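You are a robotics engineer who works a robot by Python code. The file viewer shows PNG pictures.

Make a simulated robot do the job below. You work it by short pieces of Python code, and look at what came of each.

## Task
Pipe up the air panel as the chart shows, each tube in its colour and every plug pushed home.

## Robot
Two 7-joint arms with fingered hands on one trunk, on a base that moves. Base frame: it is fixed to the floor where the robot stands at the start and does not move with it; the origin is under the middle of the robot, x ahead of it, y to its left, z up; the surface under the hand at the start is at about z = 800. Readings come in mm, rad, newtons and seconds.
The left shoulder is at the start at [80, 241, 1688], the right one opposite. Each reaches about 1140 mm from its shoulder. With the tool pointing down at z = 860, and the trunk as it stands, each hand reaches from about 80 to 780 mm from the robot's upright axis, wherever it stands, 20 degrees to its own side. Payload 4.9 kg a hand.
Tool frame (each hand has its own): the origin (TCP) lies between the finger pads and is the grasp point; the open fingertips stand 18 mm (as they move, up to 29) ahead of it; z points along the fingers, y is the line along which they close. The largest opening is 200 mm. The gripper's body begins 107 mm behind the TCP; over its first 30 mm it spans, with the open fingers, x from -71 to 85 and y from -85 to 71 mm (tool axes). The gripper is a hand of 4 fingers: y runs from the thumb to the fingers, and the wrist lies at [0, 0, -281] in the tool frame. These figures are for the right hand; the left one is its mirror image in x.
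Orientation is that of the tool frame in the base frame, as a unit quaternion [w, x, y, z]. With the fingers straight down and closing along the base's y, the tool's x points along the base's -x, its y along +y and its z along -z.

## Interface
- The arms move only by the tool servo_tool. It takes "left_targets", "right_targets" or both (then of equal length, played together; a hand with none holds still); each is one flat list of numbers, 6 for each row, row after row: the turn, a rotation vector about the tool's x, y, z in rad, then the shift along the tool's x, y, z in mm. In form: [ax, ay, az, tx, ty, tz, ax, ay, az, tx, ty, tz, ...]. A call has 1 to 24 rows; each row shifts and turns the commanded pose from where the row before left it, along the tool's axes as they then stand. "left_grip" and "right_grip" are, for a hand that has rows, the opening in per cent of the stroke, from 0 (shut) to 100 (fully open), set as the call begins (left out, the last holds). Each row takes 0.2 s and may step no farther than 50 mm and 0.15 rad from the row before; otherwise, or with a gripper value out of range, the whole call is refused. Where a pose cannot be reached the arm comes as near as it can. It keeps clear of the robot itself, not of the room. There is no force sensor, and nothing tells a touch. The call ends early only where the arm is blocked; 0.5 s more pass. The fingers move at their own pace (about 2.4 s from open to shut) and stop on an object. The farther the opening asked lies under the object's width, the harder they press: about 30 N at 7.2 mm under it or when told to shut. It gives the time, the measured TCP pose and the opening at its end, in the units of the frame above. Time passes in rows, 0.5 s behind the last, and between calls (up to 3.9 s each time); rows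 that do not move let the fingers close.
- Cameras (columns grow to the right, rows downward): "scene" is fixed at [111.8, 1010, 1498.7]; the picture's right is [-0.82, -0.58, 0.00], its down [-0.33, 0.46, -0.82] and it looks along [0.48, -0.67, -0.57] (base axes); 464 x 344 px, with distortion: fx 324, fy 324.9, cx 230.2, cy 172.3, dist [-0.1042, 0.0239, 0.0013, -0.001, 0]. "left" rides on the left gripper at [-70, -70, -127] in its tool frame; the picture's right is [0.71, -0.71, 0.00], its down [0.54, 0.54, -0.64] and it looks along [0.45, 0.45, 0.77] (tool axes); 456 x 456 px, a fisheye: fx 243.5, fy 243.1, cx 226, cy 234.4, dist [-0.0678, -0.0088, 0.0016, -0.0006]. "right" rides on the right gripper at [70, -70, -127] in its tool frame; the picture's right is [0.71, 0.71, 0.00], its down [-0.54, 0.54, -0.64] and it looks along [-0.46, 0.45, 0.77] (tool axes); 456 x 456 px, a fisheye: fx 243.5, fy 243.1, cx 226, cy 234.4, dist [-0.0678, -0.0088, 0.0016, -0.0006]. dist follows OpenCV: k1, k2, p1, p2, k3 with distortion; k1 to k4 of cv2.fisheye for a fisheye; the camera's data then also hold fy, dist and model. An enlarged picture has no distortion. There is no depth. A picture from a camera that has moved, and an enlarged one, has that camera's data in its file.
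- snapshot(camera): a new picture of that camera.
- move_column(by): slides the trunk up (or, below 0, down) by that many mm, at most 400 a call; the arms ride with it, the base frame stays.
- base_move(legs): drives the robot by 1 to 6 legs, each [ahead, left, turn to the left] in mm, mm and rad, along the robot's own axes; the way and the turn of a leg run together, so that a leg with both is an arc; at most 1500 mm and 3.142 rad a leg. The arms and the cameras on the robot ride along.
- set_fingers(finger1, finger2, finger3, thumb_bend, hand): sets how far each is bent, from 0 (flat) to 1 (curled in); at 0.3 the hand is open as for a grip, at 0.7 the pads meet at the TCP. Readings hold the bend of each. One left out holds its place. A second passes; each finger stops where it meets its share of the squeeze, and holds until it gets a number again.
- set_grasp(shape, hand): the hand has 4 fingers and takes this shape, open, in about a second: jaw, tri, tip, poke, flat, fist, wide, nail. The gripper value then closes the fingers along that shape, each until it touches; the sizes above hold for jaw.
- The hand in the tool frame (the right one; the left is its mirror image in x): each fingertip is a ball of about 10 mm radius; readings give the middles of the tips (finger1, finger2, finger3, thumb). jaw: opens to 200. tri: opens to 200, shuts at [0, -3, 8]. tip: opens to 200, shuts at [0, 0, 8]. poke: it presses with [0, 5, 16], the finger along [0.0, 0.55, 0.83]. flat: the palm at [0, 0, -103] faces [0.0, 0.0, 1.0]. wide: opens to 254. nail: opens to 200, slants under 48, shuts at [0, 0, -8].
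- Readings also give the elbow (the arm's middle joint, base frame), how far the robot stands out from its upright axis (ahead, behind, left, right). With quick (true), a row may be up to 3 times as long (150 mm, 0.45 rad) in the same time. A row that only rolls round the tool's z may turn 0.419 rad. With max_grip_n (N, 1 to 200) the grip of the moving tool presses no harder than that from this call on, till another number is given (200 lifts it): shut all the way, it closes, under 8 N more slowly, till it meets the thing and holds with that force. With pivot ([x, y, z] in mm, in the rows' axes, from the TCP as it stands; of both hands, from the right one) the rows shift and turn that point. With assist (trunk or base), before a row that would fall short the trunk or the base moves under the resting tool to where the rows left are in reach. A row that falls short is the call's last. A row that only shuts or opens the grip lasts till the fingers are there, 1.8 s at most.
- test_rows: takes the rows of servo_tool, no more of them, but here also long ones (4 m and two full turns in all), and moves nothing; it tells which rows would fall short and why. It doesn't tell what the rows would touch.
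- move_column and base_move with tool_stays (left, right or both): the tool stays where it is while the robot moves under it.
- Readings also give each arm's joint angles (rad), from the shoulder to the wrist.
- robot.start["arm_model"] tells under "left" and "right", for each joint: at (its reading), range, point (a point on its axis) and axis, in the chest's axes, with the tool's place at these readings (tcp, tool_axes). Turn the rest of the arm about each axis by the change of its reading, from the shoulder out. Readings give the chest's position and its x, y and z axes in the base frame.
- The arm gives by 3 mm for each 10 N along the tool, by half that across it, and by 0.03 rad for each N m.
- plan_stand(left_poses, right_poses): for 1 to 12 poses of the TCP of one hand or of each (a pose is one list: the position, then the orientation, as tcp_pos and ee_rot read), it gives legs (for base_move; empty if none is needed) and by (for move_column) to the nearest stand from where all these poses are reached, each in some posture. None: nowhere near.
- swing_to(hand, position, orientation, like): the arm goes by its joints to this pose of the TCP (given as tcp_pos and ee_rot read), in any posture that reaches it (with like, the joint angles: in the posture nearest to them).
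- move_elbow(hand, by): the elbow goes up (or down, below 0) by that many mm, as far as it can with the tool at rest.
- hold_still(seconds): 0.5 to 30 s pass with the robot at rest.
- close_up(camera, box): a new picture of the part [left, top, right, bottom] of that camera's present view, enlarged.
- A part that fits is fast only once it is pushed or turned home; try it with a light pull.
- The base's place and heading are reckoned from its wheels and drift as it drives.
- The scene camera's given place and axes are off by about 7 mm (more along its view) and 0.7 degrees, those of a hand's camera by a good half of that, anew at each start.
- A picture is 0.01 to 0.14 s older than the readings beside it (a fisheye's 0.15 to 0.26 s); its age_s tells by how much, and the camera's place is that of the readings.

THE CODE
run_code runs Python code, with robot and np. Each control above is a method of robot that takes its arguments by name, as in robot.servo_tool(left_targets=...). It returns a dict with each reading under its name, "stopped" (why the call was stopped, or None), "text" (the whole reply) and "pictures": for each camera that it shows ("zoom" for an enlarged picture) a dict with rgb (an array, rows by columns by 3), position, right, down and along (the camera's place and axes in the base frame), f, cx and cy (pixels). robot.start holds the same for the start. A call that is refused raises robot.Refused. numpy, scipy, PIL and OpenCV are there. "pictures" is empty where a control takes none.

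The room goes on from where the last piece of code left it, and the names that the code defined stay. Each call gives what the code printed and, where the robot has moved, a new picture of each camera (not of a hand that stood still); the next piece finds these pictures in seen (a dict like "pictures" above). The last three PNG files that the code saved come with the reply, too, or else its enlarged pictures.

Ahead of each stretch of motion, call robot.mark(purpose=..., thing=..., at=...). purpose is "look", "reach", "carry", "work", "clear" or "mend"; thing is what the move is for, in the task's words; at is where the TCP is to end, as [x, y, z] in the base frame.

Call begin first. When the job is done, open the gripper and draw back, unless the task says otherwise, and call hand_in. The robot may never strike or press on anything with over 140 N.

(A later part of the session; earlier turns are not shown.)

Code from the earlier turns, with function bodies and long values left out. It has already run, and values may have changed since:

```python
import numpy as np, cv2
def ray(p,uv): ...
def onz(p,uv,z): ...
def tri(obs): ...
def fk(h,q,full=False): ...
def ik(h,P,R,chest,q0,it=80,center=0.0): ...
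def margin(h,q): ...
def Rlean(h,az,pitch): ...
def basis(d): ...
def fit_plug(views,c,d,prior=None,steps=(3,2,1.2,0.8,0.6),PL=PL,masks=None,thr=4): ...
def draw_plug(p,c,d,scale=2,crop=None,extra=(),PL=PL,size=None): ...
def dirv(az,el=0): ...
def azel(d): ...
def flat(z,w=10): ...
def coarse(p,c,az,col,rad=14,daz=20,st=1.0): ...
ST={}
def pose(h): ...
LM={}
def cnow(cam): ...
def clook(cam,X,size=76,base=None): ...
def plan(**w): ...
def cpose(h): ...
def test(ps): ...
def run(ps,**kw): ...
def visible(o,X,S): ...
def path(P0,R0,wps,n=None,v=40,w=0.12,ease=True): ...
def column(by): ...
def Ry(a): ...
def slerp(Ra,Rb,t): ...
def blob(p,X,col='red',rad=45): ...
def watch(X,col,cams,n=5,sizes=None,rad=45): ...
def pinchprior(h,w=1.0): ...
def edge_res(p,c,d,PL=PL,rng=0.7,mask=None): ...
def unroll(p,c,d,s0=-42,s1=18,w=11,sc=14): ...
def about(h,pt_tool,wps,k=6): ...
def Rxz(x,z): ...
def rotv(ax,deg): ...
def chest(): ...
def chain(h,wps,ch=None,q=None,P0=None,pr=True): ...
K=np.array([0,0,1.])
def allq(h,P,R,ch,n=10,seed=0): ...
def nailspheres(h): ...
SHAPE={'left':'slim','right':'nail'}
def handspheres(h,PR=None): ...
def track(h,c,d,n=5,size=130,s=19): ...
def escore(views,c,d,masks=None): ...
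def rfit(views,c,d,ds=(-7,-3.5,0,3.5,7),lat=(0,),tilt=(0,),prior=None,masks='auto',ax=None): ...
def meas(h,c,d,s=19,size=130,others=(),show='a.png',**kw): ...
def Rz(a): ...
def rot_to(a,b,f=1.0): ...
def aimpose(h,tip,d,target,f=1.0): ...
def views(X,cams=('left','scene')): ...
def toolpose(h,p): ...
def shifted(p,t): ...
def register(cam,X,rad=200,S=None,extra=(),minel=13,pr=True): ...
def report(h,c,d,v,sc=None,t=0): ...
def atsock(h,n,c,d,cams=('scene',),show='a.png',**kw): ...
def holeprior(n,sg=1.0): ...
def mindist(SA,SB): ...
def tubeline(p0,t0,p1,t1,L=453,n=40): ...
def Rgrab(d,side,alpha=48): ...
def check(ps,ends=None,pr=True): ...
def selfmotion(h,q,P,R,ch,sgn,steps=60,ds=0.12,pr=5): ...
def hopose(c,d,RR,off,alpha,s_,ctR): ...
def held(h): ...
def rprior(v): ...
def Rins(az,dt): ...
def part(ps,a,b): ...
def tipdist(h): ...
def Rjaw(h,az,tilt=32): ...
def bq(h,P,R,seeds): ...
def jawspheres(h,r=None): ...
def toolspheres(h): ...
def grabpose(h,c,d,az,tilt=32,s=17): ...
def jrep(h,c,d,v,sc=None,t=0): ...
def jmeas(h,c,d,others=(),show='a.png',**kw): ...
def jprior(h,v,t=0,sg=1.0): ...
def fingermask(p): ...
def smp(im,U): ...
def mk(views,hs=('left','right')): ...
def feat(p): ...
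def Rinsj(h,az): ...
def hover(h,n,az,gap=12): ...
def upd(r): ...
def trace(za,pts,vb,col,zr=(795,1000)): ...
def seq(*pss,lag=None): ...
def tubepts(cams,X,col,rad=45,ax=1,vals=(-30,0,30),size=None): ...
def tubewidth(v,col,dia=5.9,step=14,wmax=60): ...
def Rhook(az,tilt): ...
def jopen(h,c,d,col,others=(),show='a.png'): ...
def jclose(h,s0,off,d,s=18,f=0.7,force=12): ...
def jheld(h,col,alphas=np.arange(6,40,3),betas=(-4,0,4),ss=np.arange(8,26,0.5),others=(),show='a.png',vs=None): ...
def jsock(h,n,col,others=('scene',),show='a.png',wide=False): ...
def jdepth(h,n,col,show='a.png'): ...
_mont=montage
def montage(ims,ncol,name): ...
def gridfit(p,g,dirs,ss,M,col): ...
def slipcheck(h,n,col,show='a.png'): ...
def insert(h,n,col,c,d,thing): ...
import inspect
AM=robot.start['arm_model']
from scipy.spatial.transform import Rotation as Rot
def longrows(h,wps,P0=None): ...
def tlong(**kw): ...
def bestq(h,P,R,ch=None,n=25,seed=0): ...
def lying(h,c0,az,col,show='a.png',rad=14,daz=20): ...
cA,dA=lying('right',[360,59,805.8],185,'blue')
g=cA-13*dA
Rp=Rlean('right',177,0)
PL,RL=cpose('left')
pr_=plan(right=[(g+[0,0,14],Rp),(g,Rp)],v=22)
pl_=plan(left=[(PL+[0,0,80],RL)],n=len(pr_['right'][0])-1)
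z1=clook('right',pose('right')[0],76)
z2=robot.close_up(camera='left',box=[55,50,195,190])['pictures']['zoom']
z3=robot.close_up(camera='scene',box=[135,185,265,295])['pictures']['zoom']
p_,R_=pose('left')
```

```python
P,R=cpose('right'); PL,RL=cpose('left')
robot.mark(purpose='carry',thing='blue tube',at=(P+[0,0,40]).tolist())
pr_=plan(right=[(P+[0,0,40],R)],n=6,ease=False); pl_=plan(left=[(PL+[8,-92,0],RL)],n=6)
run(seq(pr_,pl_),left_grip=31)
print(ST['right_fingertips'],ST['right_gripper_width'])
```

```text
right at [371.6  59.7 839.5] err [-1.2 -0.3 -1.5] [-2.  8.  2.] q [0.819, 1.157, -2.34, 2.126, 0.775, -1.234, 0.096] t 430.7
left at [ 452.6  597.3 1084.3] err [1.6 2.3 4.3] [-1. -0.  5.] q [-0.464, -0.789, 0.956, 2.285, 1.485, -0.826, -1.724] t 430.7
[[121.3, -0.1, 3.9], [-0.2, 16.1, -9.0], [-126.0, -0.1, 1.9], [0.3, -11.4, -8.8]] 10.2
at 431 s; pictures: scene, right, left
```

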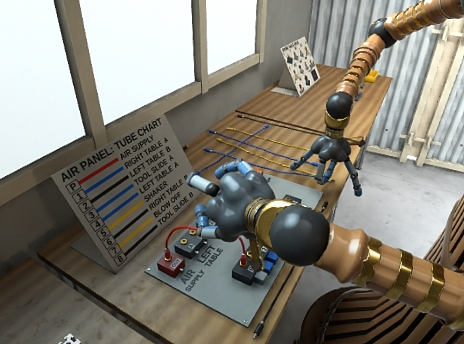

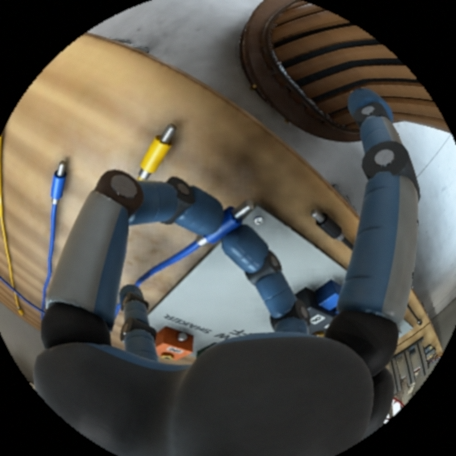

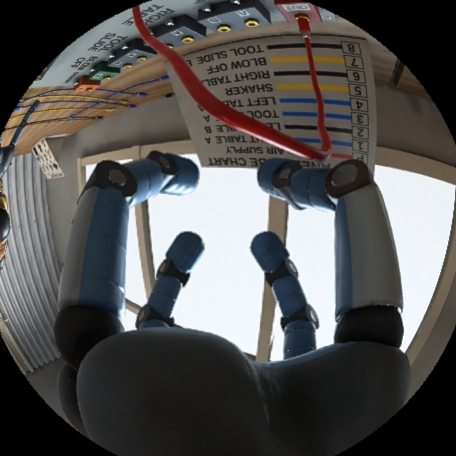

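```python
P,R=cpose('right'); PL,RL=cpose('left')
pr_=plan(right=[(np.array([392,48,890.]),Rlean('right',182,0)),(np.array([520,-30,1060.]),Rlean('right',228,22)),(np.array([600,-70,1200.]),Rlean('right',248,50))],v=36)
pl_=plan(left=[(PL+[15,-10,35],RL),(np.array([520,430,1110.]),Rjaw('left',140,55)),(np.array([550,230,1020.]),Rjaw('left',125,36))],v=36)
ps=seq(pr_,pl_); print(len(ps['left'][0])); test(ps); check(ps)
robot.mark(purpose='carry',thing='blue tube',at=[600,-70,1200])
run(ps,right_grip=0,left_grip=31,max_grip_n=10)
print(ST['right_fingertips'],ST['right_gripper_width'])
```

```text
16
row, L-R, L-tube, R-tube, chord
0 429 | 1 431 | 2 424 | 3 408 | 4 383 | 5 358 | 6 334 | 7 296 | 8 258 | 9 223 | 10 203 | 11 195 | 12 204 | 13 231 | 14 251 | 15 260
right at [ 600.2  -69.6 1198. ] err [ 0.2  0.4 -2. ] [-0.  2. -4.] q [1.419, 1.557, -1.822, 2.079, 2.084, -0.661, -2.454] t 435.1
left at [ 550.   231.3 1023.9] err [0.  1.3 3.9] [-4. -1.  6.] q [-1.648, -0.182, 1.379, 2.227, 0.536, -1.621, -1.234] t 435.1
[[116.4, 0.7, 5.9], [-0.2, 16.1, -9.0], [-126.0, -0.1, 1.9], [-0.5, -11.6, -9.1]] 9.0
at 435 s; pictures: scene, right, left
```

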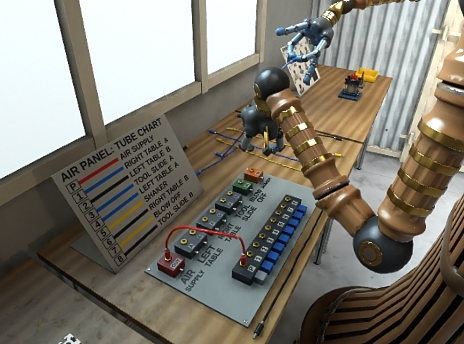

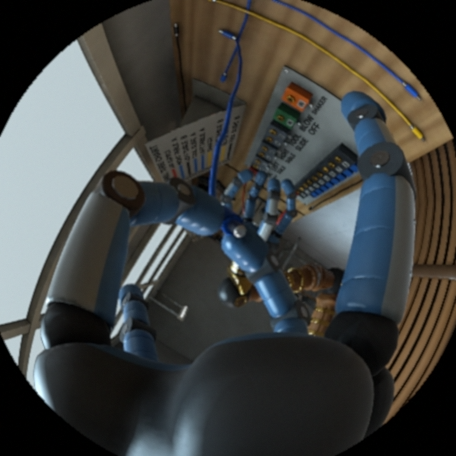

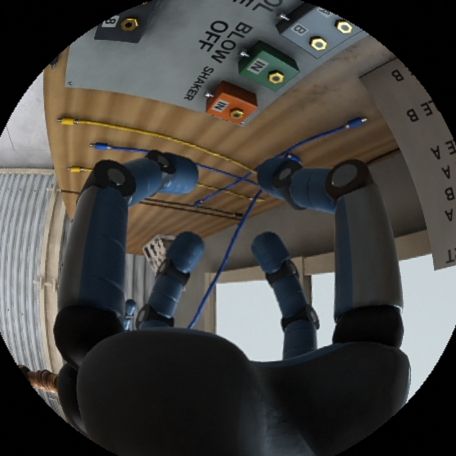

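```python
print(ST['left_elbow'],ST['right_elbow'])
z1=robot.close_up(camera='right',box=[180,0,290,110])['pictures']['zoom']; z2=robot.close_up(camera='left',box=[230,100,370,240])['pictures']['zoom']; z3=robot.close_up(camera='scene',box=[185,30,345,200])['pictures']['zoom']
montage([z1['rgb'],z2['rgb'],z3['rgb']],3,'a.png'); Z=(z1,z2,z3)
```

```text
[115.9, 498.0, 1051.1] [177.1, -487.9, 1472.5]
at 435 s; pictures: a.png
```

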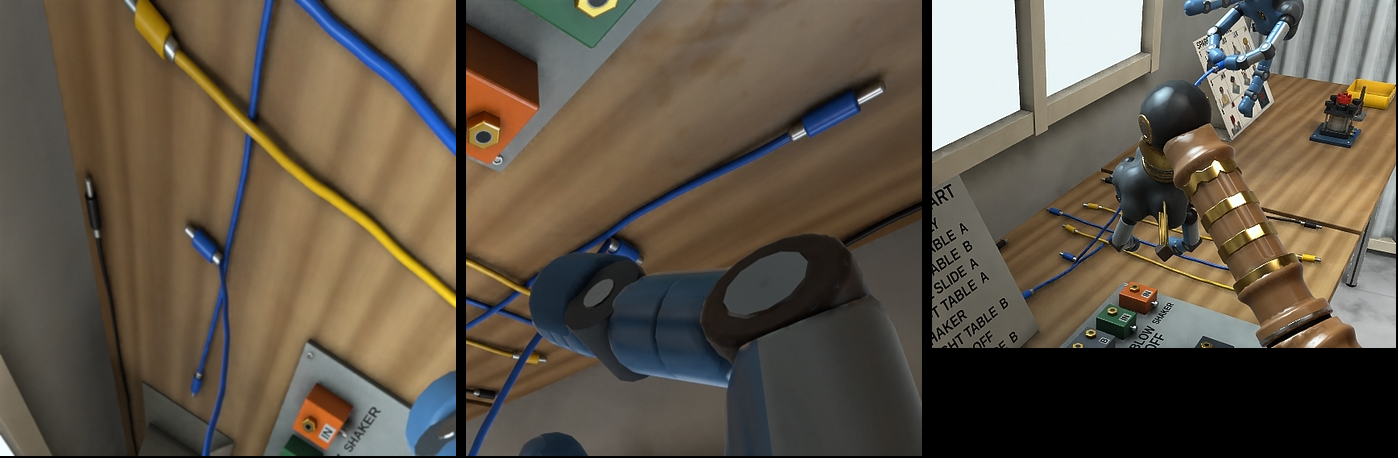

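```python
p_,R_=pose('right'); va=clook('right',p_,76); vb=clook('scene',p_,60)
def px(z,u,W=456): return np.array(u,float)
Bp=tri([(Z[0],(204,243)),(Z[1],(625-466,250))]); print(Bp, onz(Z[0],(204,243),807),onz(Z[0],(190,228),805),onz(Z[0],(218,260),812))
montage([va['rgb'],vb['rgb']],2,'a.png')
```

```text
(array([817.51896821, 101.19558496, 804.91448035]), [2.25, 2.25]) [818.77123407 101.41057425 807.        ] [838.38052478 100.05706323 805.        ] [797.13423471 102.00005043 812.        ]
at 435 s; pictures: a.png
```

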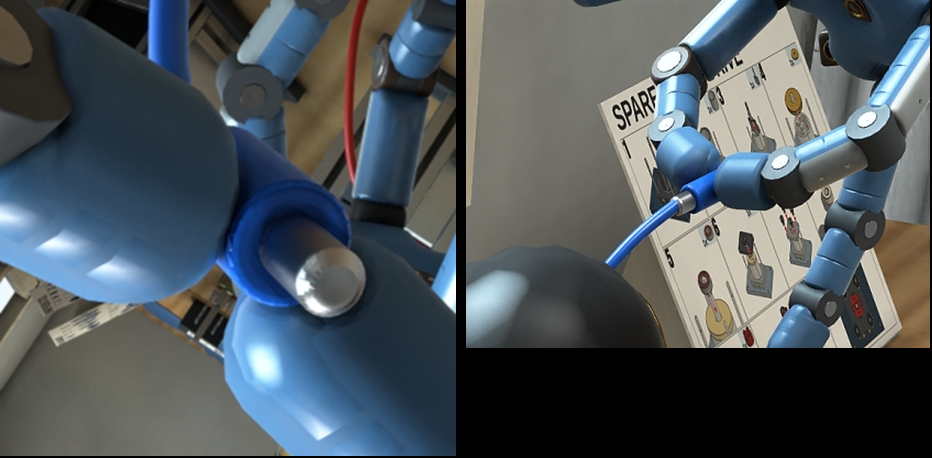

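```python
P,R=cpose('right')
for sg in(1,-1):
    Rm=Rlean('right',260,50)@Rz(90*sg); Re=Rlean('right',95,-52)
    print(sg,np.degrees(np.linalg.norm(Rot.from_matrix(Rm.T@Re).as_rotvec())).round())
    r=tlong(right=[(np.array([650,-10,1245.]),Rm),(np.array([690,50,1295.]),Re)])
    chain('right',[(np.array([650,-10,1245.]),Rm),(np.array([690,50,1295.]),Re)])
```

```text
1 81.0
every row is in reach
right fingertips at the last pose, as now bent (base frame): [[684.0, 125.0, 1381.0], [706.0, 44.0, 1299.0], [697.0, -26.0, 1193.0], [680.0, 42.0, 1298.0]]
right [ 650.  -10. 1245.] q [ 1.19  1.49 -1.65  1.88  2.15 -0.91 -0.96] worst 0.0 marg 0.48 elbow [ 269. -453. 1451.] wrist [ 613. -222. 1425.]
right [ 690.   50. 1295.] q [ 0.95  1.45 -1.5   1.62  2.25 -1.19  0.44] worst 0.0 marg 0.62 elbow [ 359. -391. 1439.] wrist [ 709. -170. 1468.]
-1 100.0
right hand would fall short: row 1, 2 (row 1: joint 7 at its end (1 is at the shoulder); short by 49.0 mm and 0.942 rad; another posture of the arm reaches the last pose; with assist the robot looks for a place from which the rows are in reach)
right fingertips at the last pose, as now bent (base frame): [[684.0, 125.0, 1381.0], [706.0, 44.0, 1299.0], [697.0, -26.0, 1193.0], [680.0, 42.0, 1298.0]]
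right [ 650.  -10. 1245.] q [ 1.03  0.84 -1.02  1.88  1.58 -1.59 -3.  ] worst 266.1 marg 0.0 elbow [ 277. -334. 1209.] wrist [ 612. -221. 1426.]
right [ 690.   50. 1295.] q [ 0.61  0.87 -0.65  1.62  1.58 -1.85 -3.  ] worst 782.1 marg 0.0 elbow [ 379. -242. 1229.] wrist [ 710. -170. 1468.]
at 435 s; pictures: scene
```

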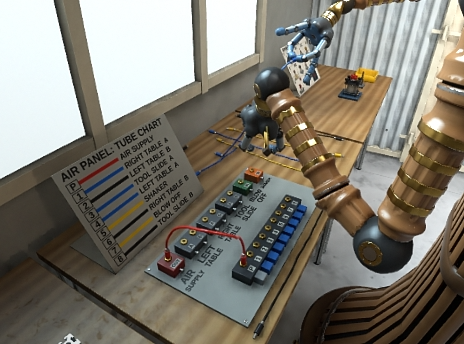

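```python
Rm=Rlean('right',260,50)@Rz(90); Re=Rlean('right',95,-52)
ps=plan(right=[(np.array([650,-10,1245.]),Rm),(np.array([690,50,1295.]),Re)],v=25,wr=0.145); print(len(ps['right'][0])); check(ps)
robot.mark(purpose='carry',thing='blue tube',at=[690,50,1295])
run(ps)
print(ST['right_fingertips'],ST['right_gripper_width'])
```

```text
22
row, L-R, L-tube, R-tube, chord
0 260 | 1 258 | 2 256 | 3 255 | 4 256 | 5 245 | 6 233 | 7 223 | 8 215 | 9 209 | 10 207 | 11 209 | 12 213 | 13 214 | 14 217 | 15 224 | 16 232 | 17 243 | 18 255 | 19 264 | 20 272 | 21 273
right at [ 690.3   49.2 1293.7] err [ 0.3 -0.8 -1.3] [ 3. -0.  1.] q [0.962, 1.63, -1.677, 1.642, 2.485, -1.042, 0.291] t 439.8
[[116.4, 0.7, 5.9], [-0.2, 14.3, -8.4], [-126.0, -0.1, 1.9], [-0.5, -11.6, -9.1]] 8.3
at 440 s; pictures: scene, right
```

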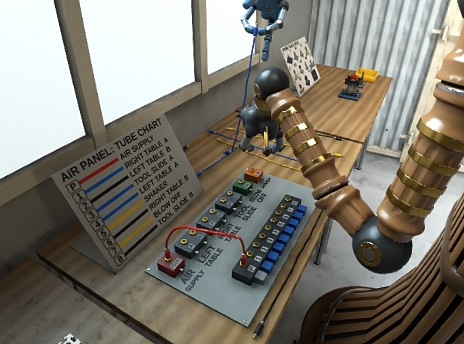

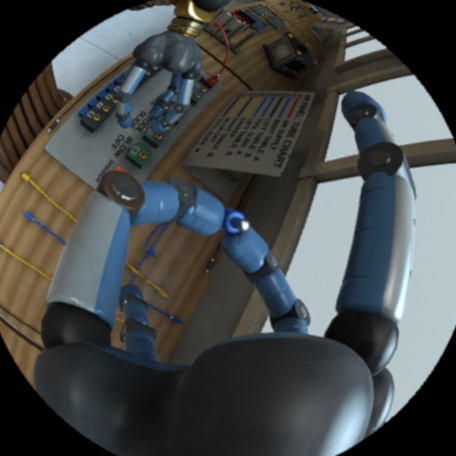

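```python
X=np.array([765,90,830.]); Z=[clook('scene',X,60),clook('left',X,90),clook('right',X,76),clook('right',pose('right')[0],76)]
montage([z['rgb'] for z in Z],2,'a.png')
```

```text
at 440 s; pictures: a.png
```

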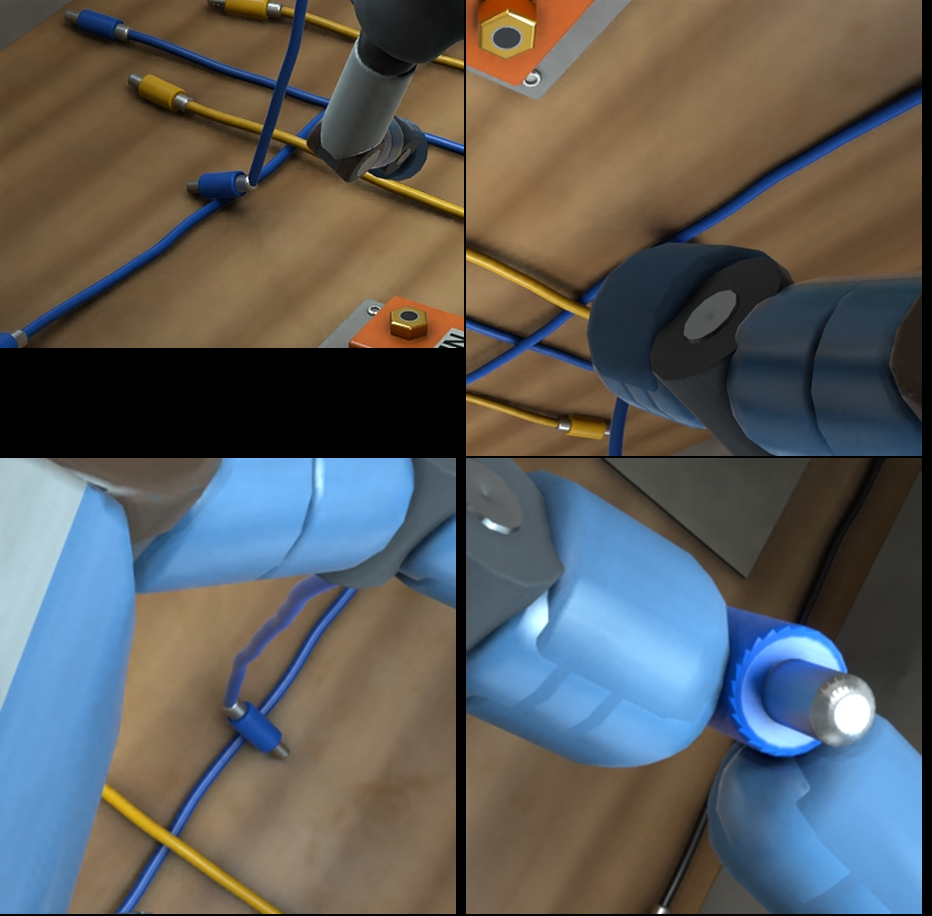

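```python
P,R=cpose('right')
zs=[1302,1310,1316,1320,1323,1326,1328.5,1331,1334,1339,1348,1360,1370,1375]
Ps=np.array([[690+5*min(1,(i+1)/4),50+8*min(1,(i+1)/4),z] for i,z in enumerate(zs)])
ps0=plan(right=[(P+[0,0,50],R)],n=3); print(ps0['right'][0], type(ps0['right'][1]))
ps={'right':(np.vstack([P,Ps]),np.array([R]*(len(zs)+1)))}
robot.mark(purpose='carry',thing='blue tube',at=Ps[-1].tolist())
run(ps)
c,vs=watch(np.array([695,62,875.]),'blue',('left','scene'))
```

```text
[[ 690.           50.         1295.        ]
 [ 690.           50.         1311.66666667]
 [ 690.           50.         1328.33333333]
 [ 690.           50.         1345.        ]] <class 'numpy.ndarray'>
right at [ 695.5   57.6 1373.4] err [ 0.5 -0.4 -1.6] [4. 0. 3.] q [0.946, 1.66, -1.534, 1.621, 2.466, -1.136, 0.415] t 443.2
left [[396, -453, -321], [375, -466, -328], [382, -461, -326], [382, -461, -326], [382, -461, -326]]
scene []
mean [ 268.4  587.9 1234.4] [0.0]
at 446 s; pictures: scene, right, 1571_zoom.png, 1572_zoom.png, 1573_zoom.png
```

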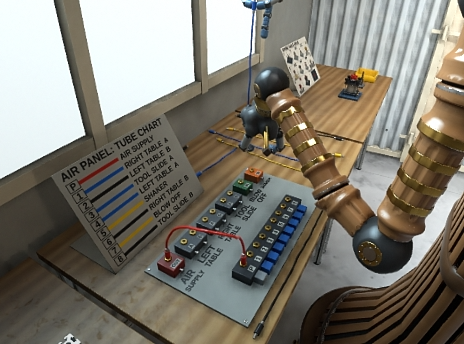

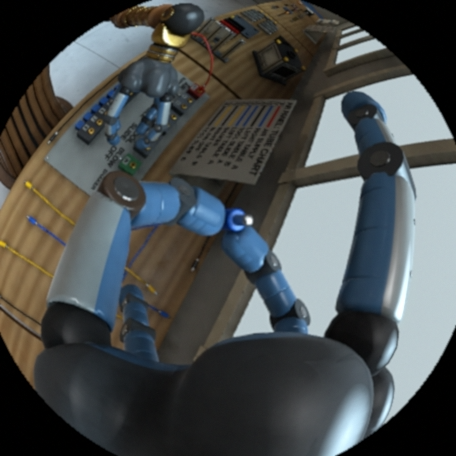

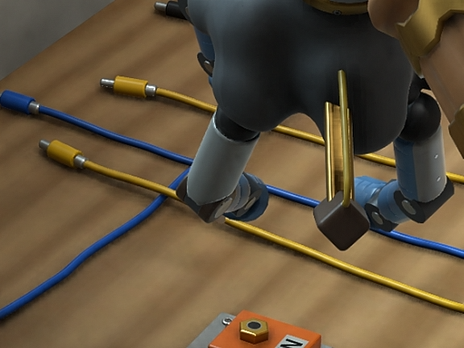

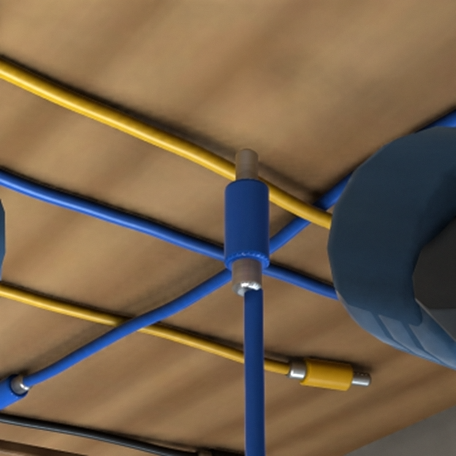

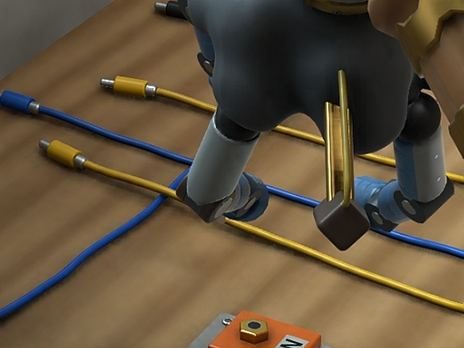

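```python
def hanging(h,X,col,others=(),show='a.png',d0=-K,rad=45,ds=(-14,-7,0,7,14)):
    """X: guess of the body's middle; its x,y fix the depth"""
    X=np.array(X,float); vs=views(X,(h,)+tuple(others)); u,r_=blob(vs[0],X,col,rad)
    o=vs[0]['position']; w=ray(vs[0],u); t=((X-o)[:2]@w[:2])/(w[:2]@w[:2]); m=o+t*w
    obs=[(vs[0],u)]
    for v in vs[1:]:
        u2,r2=blob(v,m,col,25)
        if u2 is not None: obs.append((v,u2))
    if len(obs)>1: m2,e=tri(obs); print('tri',m2.round(1),e); m=m2 if max(e)<4 else m
    c,d,sc=rfit(vs[:1],m+13*d0,d0,ds=ds if len(obs)==1 else (-2,0,2))
    print('guess',m.round(1),'fit',c.round(1),azel(d),sc)
    montage([draw_plug(v,c,d,3,45,size=450) for v in vs],3,show); return c,d,m
cB,dB,m=hanging('left',[696,62,870],'blue',others=('right',))
```

```text
Traceback (most recent call last):
  File "code218", line 13, in <module>
    cB,dB,m=hanging('left',[696,62,870],'blue',others=('right',))
            ~~~~~~~^^^^^^^^^^^^^^^^^^^^^^^^^^^^^^^^^^^^^^^^^^^^^^
  File "code218", line 10, in hanging
    c,d,sc=rfit(vs[:1],m+13*d0,d0,ds=ds if len(obs)==1 else (-2,0,2))
           ~~~~^^^^^^^^^^^^^^^^^^^^^^^^^^^^^^^^^^^^^^^^^^^^^^^^^^^^^^
IndexError: only integers, slices (`:`), ellipsis (`...`), numpy.newaxis (`None`) and integer or boolean arrays are valid indices
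at 446 s; pictures: 1577_zoom.png, 1580_zoom.png
```

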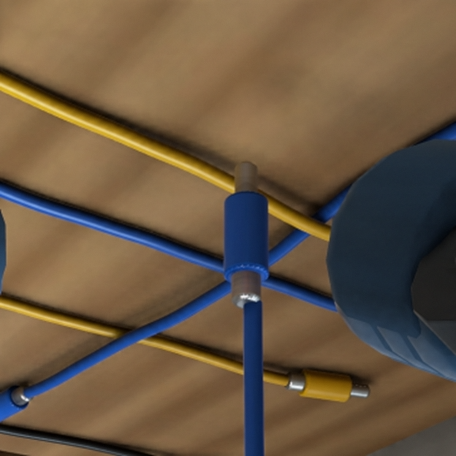

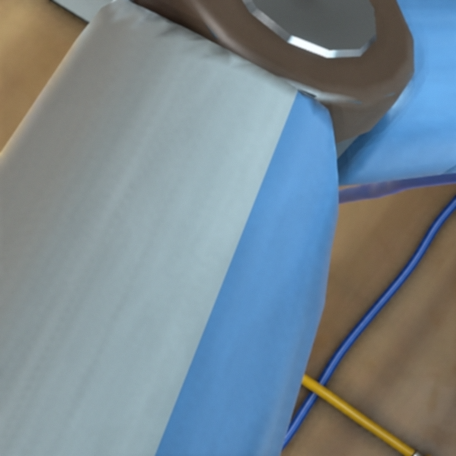

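```python
import traceback,dis
try: cB,dB,m=hanging('left',[696,62,870],'blue',show=None)
except Exception as e: print(''.join(traceback.format_tb(e.__traceback__)))
def gl(f):
    s=set(f.__code__.co_names)
    for k in f.__code__.co_consts:
        if hasattr(k,'co_names'): s|=set(k.co_names)
    return sorted(x for x in s if x in globals() and not inspect.ismodule(globals()[x]))
for n_ in['rfit','fit_plug','gridfit','blob','mk','register','jprior','draw_plug','watch','plan','run','toolspheres','colmap']:
    print(n_,[(x,type(globals()[x]).__name__) for x in gl(globals()[n_])])
```

```text
File "code219", line 2, in <module>
    try: cB,dB,m=hanging('left',[696,62,870],'blue',show=None)
                 ~~~~~~~^^^^^^^^^^^^^^^^^^^^^^^^^^^^^^^^^^^^^^
  File "code218", line 10, in hanging
    c,d,sc=rfit(vs[:1],m+13*d0,d0,ds=ds if len(obs)==1 else (-2,0,2))
           ~~~~^^^^^^^^^^^^^^^^^^^^^^^^^^^^^^^^^^^^^^^^^^^^^^^^^^^^^^
  File "<string>", line 21, in rfit
  File "<string>", line 7, in escore
  File "<string>", line 7, in plug_samples

rfit [('escore', 'function'), ('fit_plug', 'function'), ('mk', 'function'), ('r_', 'tuple'), ('rotv', 'function')]
fit_plug [('Rot', 'type'), ('T', 'ndarray'), ('basis', 'function'), ('least_squares', 'function'), ('log', 'list'), ('plug_samples', 'function'), ('proj', 'function'), ('ray', 'function')]
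gridfit [('PL', 'ndarray'), ('colmap', 'function'), ('feat', 'function'), ('fingermask', 'function'), ('plug_samples', 'function'), ('proj', 'function'), ('smp', 'function')]
blob [('camR', 'function'), ('colmap', 'function'), ('flat', 'function'), ('proj', 'function')]
mk [('LM', 'dict'), ('fingermask', 'function'), ('handspheres', 'function'), ('names', 'list'), ('proj', 'function'), ('smp', 'function'), ('visible', 'function')]
register [('FILLED', 'set'), ('LM', 'dict'), ('clook', 'function'), ('cnow', 'function'), ('findhole', 'function'), ('handspheres', 'function'), ('inview', 'function'), ('names', 'list'), ('visible', 'function')]
jprior [('ST', 'dict'), ('toolpose', 'function')]
draw_plug [('camR', 'function'), ('plug_samples', 'function'), ('proj', 'function')]
watch [('blob', 'function'), ('clook', 'function'), ('cnow', 'function'), ('ray', 'function'), ('tri', 'function')]
plan [('cpose', 'function'), ('path', 'function')]
run [('CMD', 'dict'), ('Rot', 'type'), ('ST', 'dict'), ('T', 'ndarray'), ('flatrows', 'function'), ('pose', 'function'), ('robot', 'Robot'), ('torows', 'function'), ('upd', 'function')]
toolspheres [('SHAPE', 'dict'), ('jawspheres', 'function'), ('nailspheres', 'function')]
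colmap []
at 446 s; pictures: 1583_zoom.png
```

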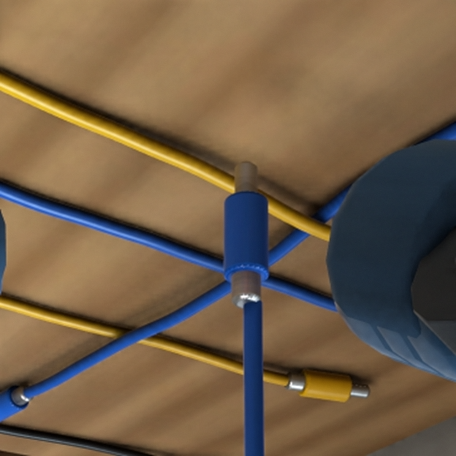

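```python
PL={'pin':13.0,'rp':3.5,'body':26.0,'rb':6.72,'col':8.5,'rc':4.45}
def lg(code):
    s={i.argval for i in dis.get_instructions(code) if i.opname=='LOAD_GLOBAL'}
    for k in code.co_consts:
        if hasattr(k,'co_names'): s|=lg(k)
    return s
used=set()
for n_,f_ in list(globals().items()):
    if inspect.isfunction(f_) and f_.__globals__ is globals(): used|=lg(f_.__code__)
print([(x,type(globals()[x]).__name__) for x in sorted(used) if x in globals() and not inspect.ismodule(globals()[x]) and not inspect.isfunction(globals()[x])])
cB,dB,m=hanging('left',[696,62,870],'blue')
```

```text
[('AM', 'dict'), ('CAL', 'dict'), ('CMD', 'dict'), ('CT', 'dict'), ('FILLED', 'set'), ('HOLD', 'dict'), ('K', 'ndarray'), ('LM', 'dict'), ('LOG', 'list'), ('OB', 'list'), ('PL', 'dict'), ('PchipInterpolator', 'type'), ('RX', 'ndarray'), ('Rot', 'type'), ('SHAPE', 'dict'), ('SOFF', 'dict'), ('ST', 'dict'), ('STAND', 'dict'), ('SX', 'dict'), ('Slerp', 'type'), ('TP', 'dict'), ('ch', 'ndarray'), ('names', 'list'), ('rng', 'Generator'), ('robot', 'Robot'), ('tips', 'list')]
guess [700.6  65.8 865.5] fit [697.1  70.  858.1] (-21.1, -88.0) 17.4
at 446 s; pictures: a.png
```

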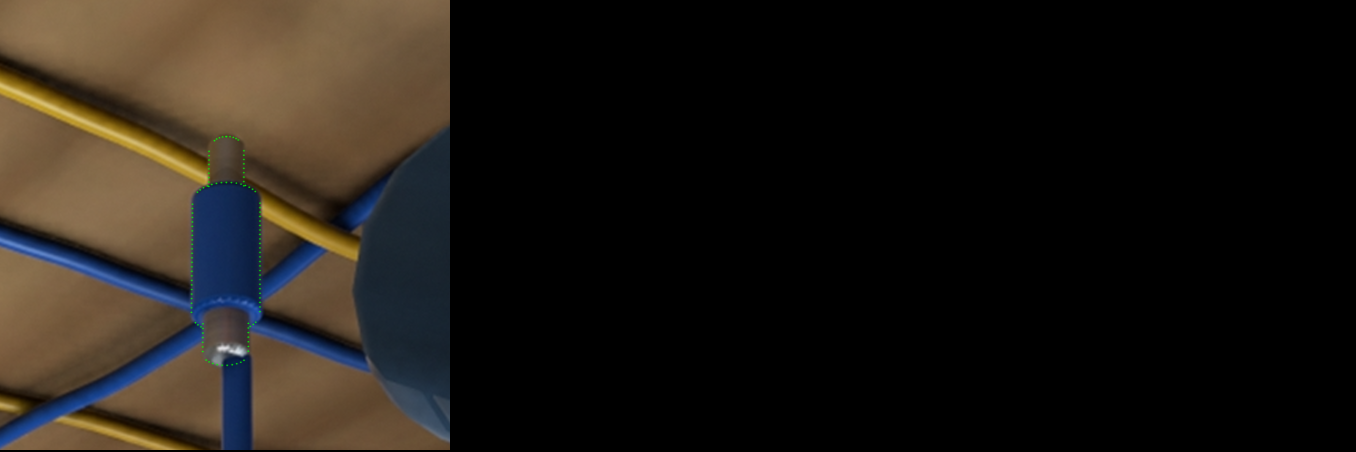

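```python
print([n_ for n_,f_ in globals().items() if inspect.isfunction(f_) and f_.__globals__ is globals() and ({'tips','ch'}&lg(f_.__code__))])
def montage(ims,ncol,name):
    if name: _mont(ims,min(ncol,len(ims)),name)
G,Rg,e=grabpose('left',cB,-K,132,s=20)
ps=plan(left=[(G+60*e+[0,0,22],Rg),(G+25*e+[0,0,2],Rg),(G,Rg)],v=26,ease='soft'); print(G.round(),len(ps['left'][0])); test(ps); check(ps)
chain('left',[(G,Rg)])
```

```text
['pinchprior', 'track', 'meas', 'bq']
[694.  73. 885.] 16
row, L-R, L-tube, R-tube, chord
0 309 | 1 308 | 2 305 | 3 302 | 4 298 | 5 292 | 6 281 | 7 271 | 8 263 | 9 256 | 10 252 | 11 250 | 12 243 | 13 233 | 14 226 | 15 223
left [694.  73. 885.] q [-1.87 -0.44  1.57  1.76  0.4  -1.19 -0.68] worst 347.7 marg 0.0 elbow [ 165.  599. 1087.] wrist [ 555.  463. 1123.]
at 446 s; pictures: scene
```

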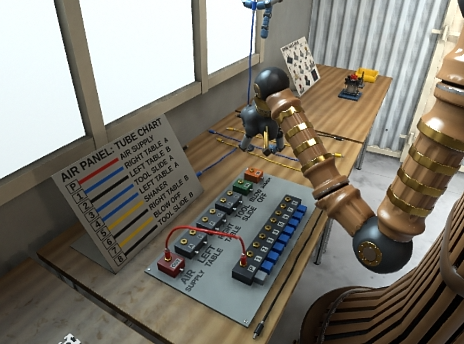

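```python
print(test(ps)); print(np.round(AM['left']['at'],2),np.round(AM['right']['at'],2))
r=tlong(left=[(G+60*e+[0,0,22],Rg),(G,Rg),(G+[-20,20,150],Rjaw('left',132,36)),(np.array([610,150,1200.]),Rjaw('left',128,48)),(np.array([500,350,1080.]),Rjaw('left',150,30)),(LM['1']+[0,0,80],Rjaw('left',170,19)),(LM['1']+[0,0,18],Rjaw('left',170,19))])
for P_,R_ in[(G,Rg),(np.array([610,150,1200.]),Rjaw('left',128,48)),(LM['1']+[0,0,80],Rjaw('left',170,19)),(LM['8']+[0,0,20],Rjaw('left',170,19))]:
    out=[]
    for q0 in([0.8,1.0,-1.5,2,1,-1,0],[1.4,0.7,-1.8,2,0.5,-1.4,0],[0.2,0.8,-0.8,2,0.5,-1.4,0],[-0.6,-0.6,0.7,2.2,0.5,-1.4,-1]):
        q,e1,e2=ik('left',P_,R_,chest(),np.array(q0,float),it=120,center=0.05)
        if e1<1: out.append((round(margin('left',q),2),q.round(1).tolist(),(fk('left',q,True)[2][3]+chest()).round().tolist()))
    print(P_.round()); [print('   ',o) for o in out]
```

```text
every row is in reach
[ 0.29  0.24  0.09  1.77 -0.02 -2.01  1.19] [-0.02  0.29 -0.14  1.53  0.04 -1.81 -1.41]
every row is in reach
left fingertips at the last pose, as now bent (base frame): [[375.0, 482.0, 848.0], [428.0, 473.0, 867.0], [439.0, 530.0, 867.0], [385.0, 538.0, 849.0]]
[694.  73. 885.]
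    (0.91, [0.4, 0.9, -1.7, 1.5, 0.7, -0.9, -0.4], [389.0, 537.0, 1196.0])
    (1.0, [0.5, 0.7, -1.5, 1.5, 0.6, -1.0, -0.6], [357.0, 522.0, 1160.0])
    (0.88, [0.4, 0.5, -1.2, 1.5, 0.5, -1.1, -0.8], [303.0, 478.0, 1111.0])
    (0.71, [-0.8, 0.3, 0.5, 1.5, 0.1, -1.3, -1.3], [203.0, 313.0, 1078.0])
[ 610.  150. 1200.]
    (0.3, [0.8, 1.1, -1.6, 2.3, 0.8, -1.1, -0.3], [366.0, 702.0, 1297.0])
    (0.3, [0.8, 0.9, -1.5, 2.3, 0.8, -1.2, -0.4], [340.0, 671.0, 1228.0])
    (0.3, [0.7, 0.6, -1.2, 2.3, 0.7, -1.5, -0.7], [293.0, 582.0, 1133.0])
    (0.16, [-0.8, 0.3, 0.6, 2.3, 0.4, -1.9, -1.3], [207.0, 324.0, 1077.0])
[403. 505. 924.]
    (0.16, [1.5, 1.3, -2.4, 2.4, 0.5, -1.1, 0.2], [111.0, 850.0, 1341.0])
    (0.17, [1.6, 1.3, -2.4, 2.4, 0.5, -1.1, 0.2], [103.0, 848.0, 1334.0])
    (0.19, [0.9, -0.4, -0.4, 2.4, 0.1, -1.7, -1.5], [-17.0, 299.0, 1069.0])
    (0.19, [-0.6, -0.6, 0.7, 2.4, 0.4, -1.6, -0.8], [-88.0, 576.0, 1096.0])
[427. 240. 864.]
    (0.32, [0.9, 0.8, -2.3, 2.2, 0.3, -1.5, 0.6], [281.0, 664.0, 1173.0])
    (0.32, [1.1, 0.7, -2.3, 2.2, 0.2, -1.5, 0.4], [236.0, 658.0, 1143.0])
    (0.41, [0.6, -0.5, -0.8, 2.2, -0.3, -1.4, -0.9], [-73.0, 300.0, 1084.0])
    (0.41, [-0.6, -0.3, 0.1, 2.2, -0.1, -1.6, -0.4], [0.0, 484.0, 1050.0])
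at 446 s; pictures: scene
```

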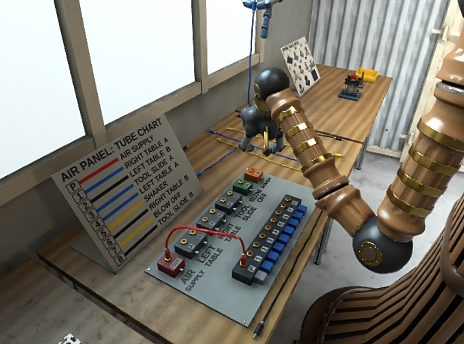

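```python
robot.mark(purpose='reach',thing='lower plug of the blue tube',at=G.tolist())
run(ps,left_grip=31)
cB,dB,s0,off=jopen('left',cB,-K,'blue')
```

```text
left at [696.8  75.8 887.9] err [2.5 2.6 3. ] [ 2.  3. -0.] q [-1.211, 0.475, 1.108, 1.52, -0.04, -1.319, -1.56] t 449.5
left plug [697.6  70.7 856.6] (-25.1, -88.2) 17.1 | tool [-9.5 -8.1 27.5] [-0.35 -0.36  0.87] alpha 30.1 toward -134 | s 22.5 xy [-1.7  0.1]
   s 23.1 offset(tool) [-1.5  0.3 -0.5]
at 450 s; pictures: scene, left, a.png
```

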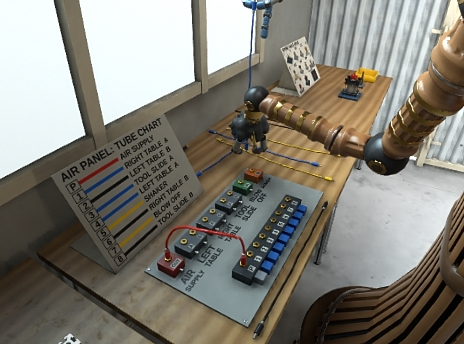

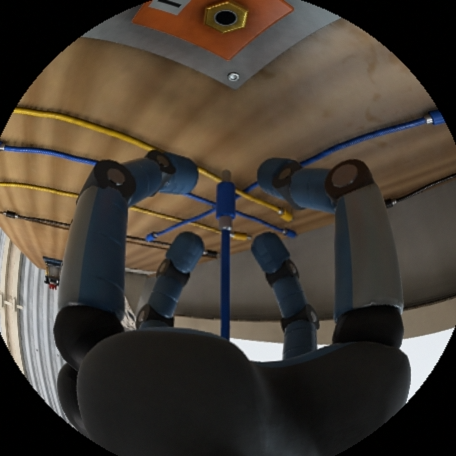

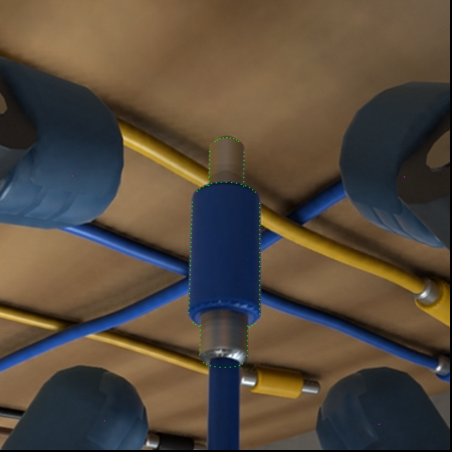

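```python
jclose('left',s0,off,dB,s=19.5)
cB,dB=jheld('left','blue',alphas=np.arange(12,36,3))
```

```text
left at [694.6  76.7 884.4] err [1.3 3.6 3.1] [-1. -0.  2.] q [-1.223, 0.478, 1.131, 1.518, -0.044, -1.312, -1.571] t 450.2
left at [694.6  76.7 884.5] err [1.3 3.6 3.2] [ 3. -0.  3.] q [-1.223, 0.478, 1.129, 1.518, -0.045, -1.312, -1.571] t 451.5
[[-14.1, -0.2, 7.8], [-0.4, 15.6, 7.9], [13.7, 0.5, 7.1], [0.2, -13.0, 8.3]] 9.0
[(1254, 13, 19.6), (1253, 13, 19.6), (1252, 13, 19.6), (1240, 13, 19.7), (1187, 12, 19.6)]
left plug [700.4  67.7 859.5] (-49.2, -70.9) 1254 | tool [-3.5 -2.3 26.9] [-0.16 -0.15  0.98] alpha 12.8 toward -137 | s 19.4 xy [-0.4  0.6]
at 452 s; pictures: scene, left, a.png
```

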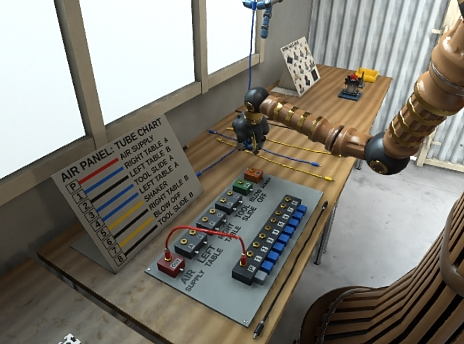

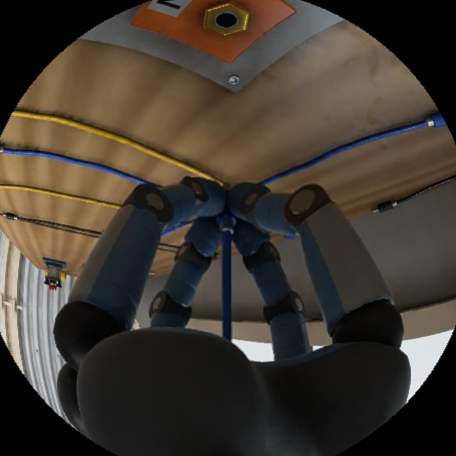

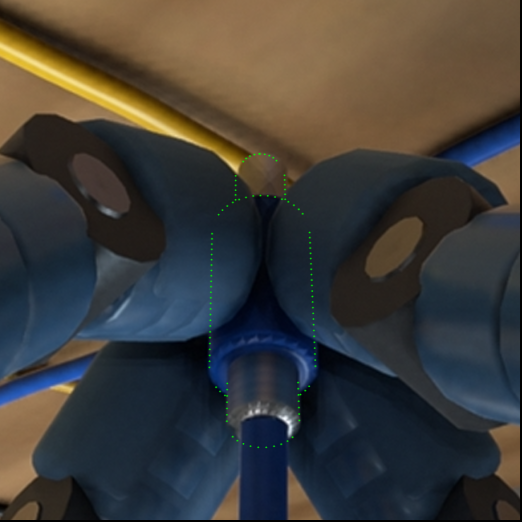

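```python
Pr,Rr=cpose('right'); Pl,Rl=cpose('left')
Rr2=Rjaw('right',-100,28); Rrm=slerp(Rr,Rr2,0.5); print(np.degrees(np.linalg.norm(Rot.from_matrix(Rr.T@Rr2).as_rotvec())).round(),azel(Rrm[:,2]))
pr_=plan(right=[(np.array([685,-70,1170.]),Rrm),(np.array([655,20,965.]),Rr2)],v=36,wr=0.148)
n=len(pr_['right'][0])-1
pl_=plan(left=[(np.array([660,125,1020.]),Rjaw('left',132,38)),(np.array([620,150,1220.]),Rjaw('left',132,48))],n=n-2)
ps=seq(pr_,pl_,lag=[0,2]); print(n,test(ps)); check(ps)
print([int(np.linalg.norm(a-b)) for a,b in zip(ps['left'][0],ps['right'][0])])
```

```text
125.0 (101.3, -52.3)
16 every row is in reach
row, L-R, L-tube, R-tube, chord
0 225 | 1 235 | 2 238 | 3 237 | 4 214 | 5 203 | 6 180 | 7 157 | 8 150 | 9 136 | 10 133 | 11 124 | 12 115 | 13 116 | 14 136 | 15 139 | 16 145
[493, 479, 454, 419, 377, 339, 304, 272, 242, 219, 204, 199, 205, 222, 248, 273, 288]
at 452 s; pictures: scene
```

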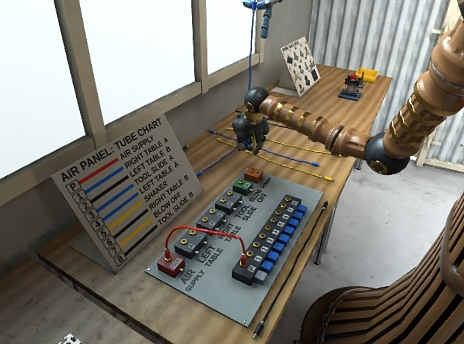

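```python
robot.mark(purpose='carry',thing='blue tube',at=[620,150,1220])
run(ps)
print(ST['right_gripper_width'],ST['left_gripper_width'])
z=robot.close_up(camera='scene',box=[190,40,330,200])['pictures']['zoom']; va=clook('right',pose('right')[0],150)
montage([z['rgb'],va['rgb']],2,'a.png')
```

```text
right at [652.7  20.9 960.9] err [-2.3  0.9 -4.1] [0. 7. 4.] q [0.991, 1.185, -1.85, 1.709, 1.459, -0.979, -1.492] t 455.5
left at [ 620.9  148.7 1221.9] err [ 0.9 -1.3  1.9] [7. 4. 0.] q [-1.204, 0.576, 1.082, 2.285, 0.066, -1.936, -1.55] t 455.5
7.4 8.9
at 457 s; pictures: scene, right, left, a.png
```

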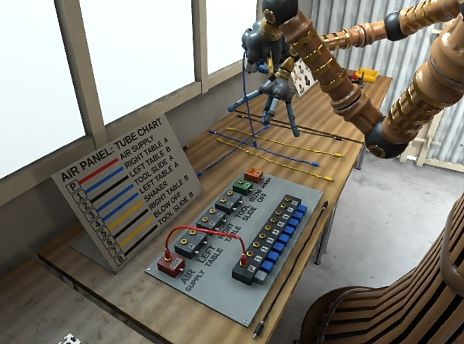

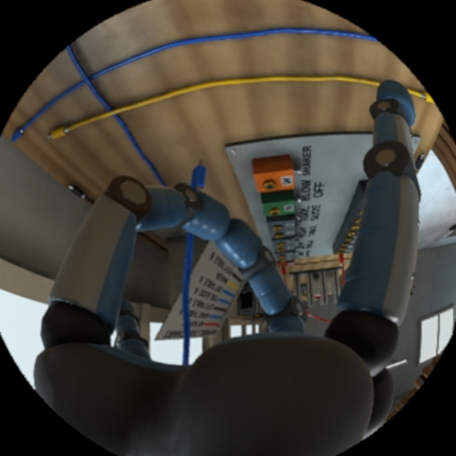

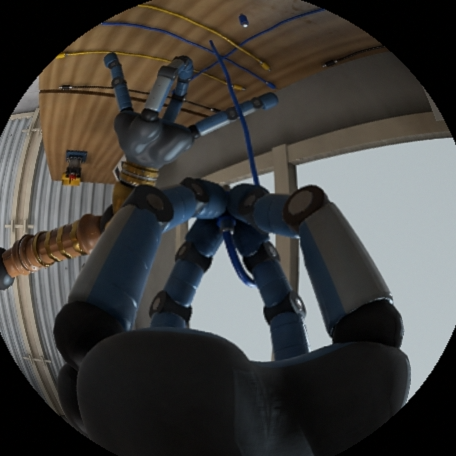

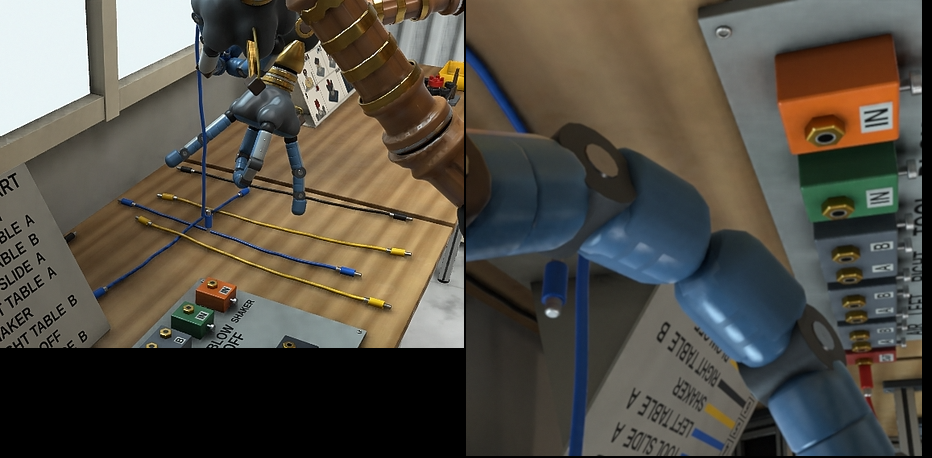

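```python
m,e=tri([(z,(208,220)),(seen['right'],(199,177))]); print(m,e)
cA,dA,m=hanging('right',m,'blue',others=('scene',))
z2=robot.close_up(camera='left',box=[150,0,330,180])['pictures']['zoom']; z3=robot.close_up(camera='left',box=[160,160,320,320])['pictures']['zoom']; montage([z2['rgb'],z3['rgb']],2,'b.png')
```

```text
[688.65126662  63.09939847 889.33867504] [1.23, 1.23]
numpy/_core/fromnumeric.py:3860: RuntimeWarning: Mean of empty slice.
  return _methods._mean(a, axis=axis, dtype=dtype,
guess [705.1  55.9 893. ] fit [726.  103.8 848.1] (-73.7, -86.9) 21.5
at 467 s; pictures: a.png, b.png
```

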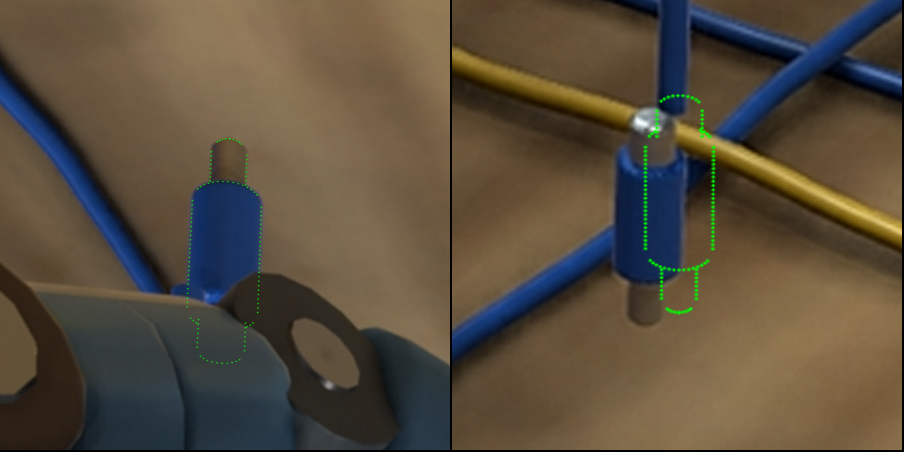

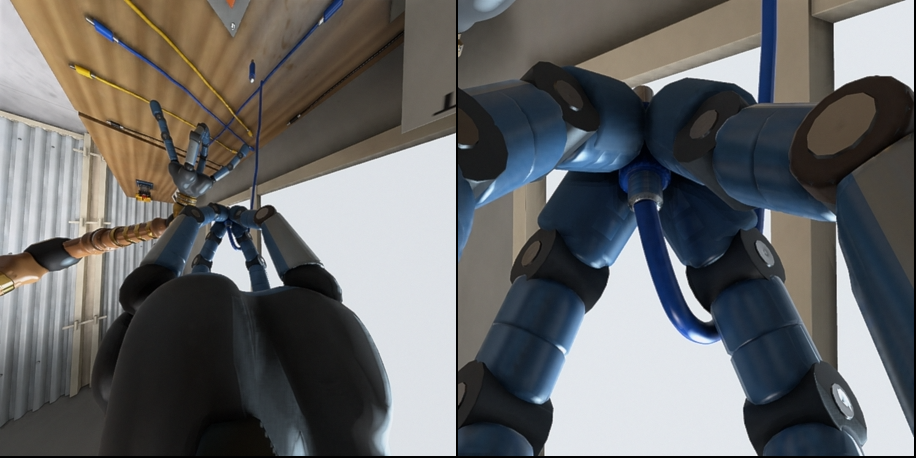

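```python
def swing(X,col,cams,n=6,show='a.png',size=None):
    ims=[]; U={c_:[] for c_ in cams}; base={c_:cnow(c_) for c_ in cams}
    for i in range(n):
        for c_ in cams:
            D=np.linalg.norm(X-base[c_]['position']); v=clook(c_,X,size or int(np.clip((324 if c_=='scene' else 243)*190/D,70,200)),base=base[c_])
            u,r_=blob(v,X,col,90); U[c_].append((v,u))
            im=v['rgb'].copy()
            if u is not None: cv2.circle(im,(int(u[0]),int(u[1])),4,(255,0,0),-1)
            ims.append(cv2.resize(im,(230,200)))
    for c_ in cams:
        o=base[c_]['position']; D=np.linalg.norm(X-o); print(c_,[ (o+D*ray(v,u)).round().astype(int).tolist() for v,u in U[c_] if u is not None])
    montage(ims,6,show); return U
U=swing(np.array([690,70,880.]),'blue',('scene','left'),n=6)
```

```text
scene [[729, 118, 847], [724, 114, 848], [710, 105, 848], [731, 120, 847], [714, 107, 848], [720, 112, 847]]
left [[704, 121, 863], [721, 133, 867], [701, 115, 864], [713, 129, 865], [711, 127, 864], [703, 117, 864]]
at 476 s; pictures: a.png
```

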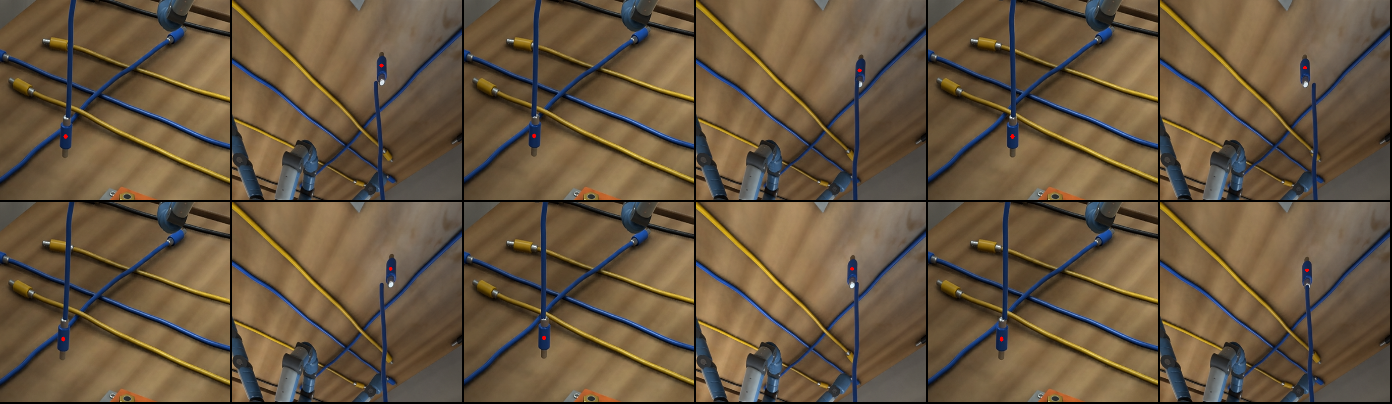

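```python
def meanpos(U):
    A=np.zeros((3,3)); b=np.zeros(3)
    for c_,L in U.items():
        w=np.mean([ray(v,u) for v,u in L if u is not None],0); w/=np.linalg.norm(w); o=L[0][0]['position']; M_=np.eye(3)-np.outer(w,w); A+=M_; b+=M_@o
    return np.linalg.solve(A,b)
m=meanpos(U); print(m.round(1))
G,Rg,e=grabpose('right',m-13*K,-K,-100,s=20)
robot.mark(purpose='reach',thing='hanging plug of the blue tube',at=G.tolist())
upd(robot.set_grasp(shape='jaw',hand='right')); SHAPE['right']='jaw'
ps=plan(right=[(G+75*e+[0,0,45],Rg),(G+60*e+[0,0,8],Rg)],n=9); print(test(ps))
run(ps,right_grip=33)
U=swing(m,'blue',('scene','right'),n=3); m=meanpos(U); print(m.round(1))
```

```text
[716.2 119.1 851.9]
every row is in reach
right at [703.4  56.5 871.7] err [-1.7  0.7 -2. ] [2. 3. 1.] q [0.843, 1.025, -1.799, 1.384, 1.515, -0.894, -1.723] t 480.8
scene [[713, 116, 853], [717, 120, 852], [710, 115, 852]]
right [[712, 120, 854], [718, 120, 856], [714, 121, 855]]
[713.5 118.6 854.4]
at 484 s; pictures: scene, right, a.png
```

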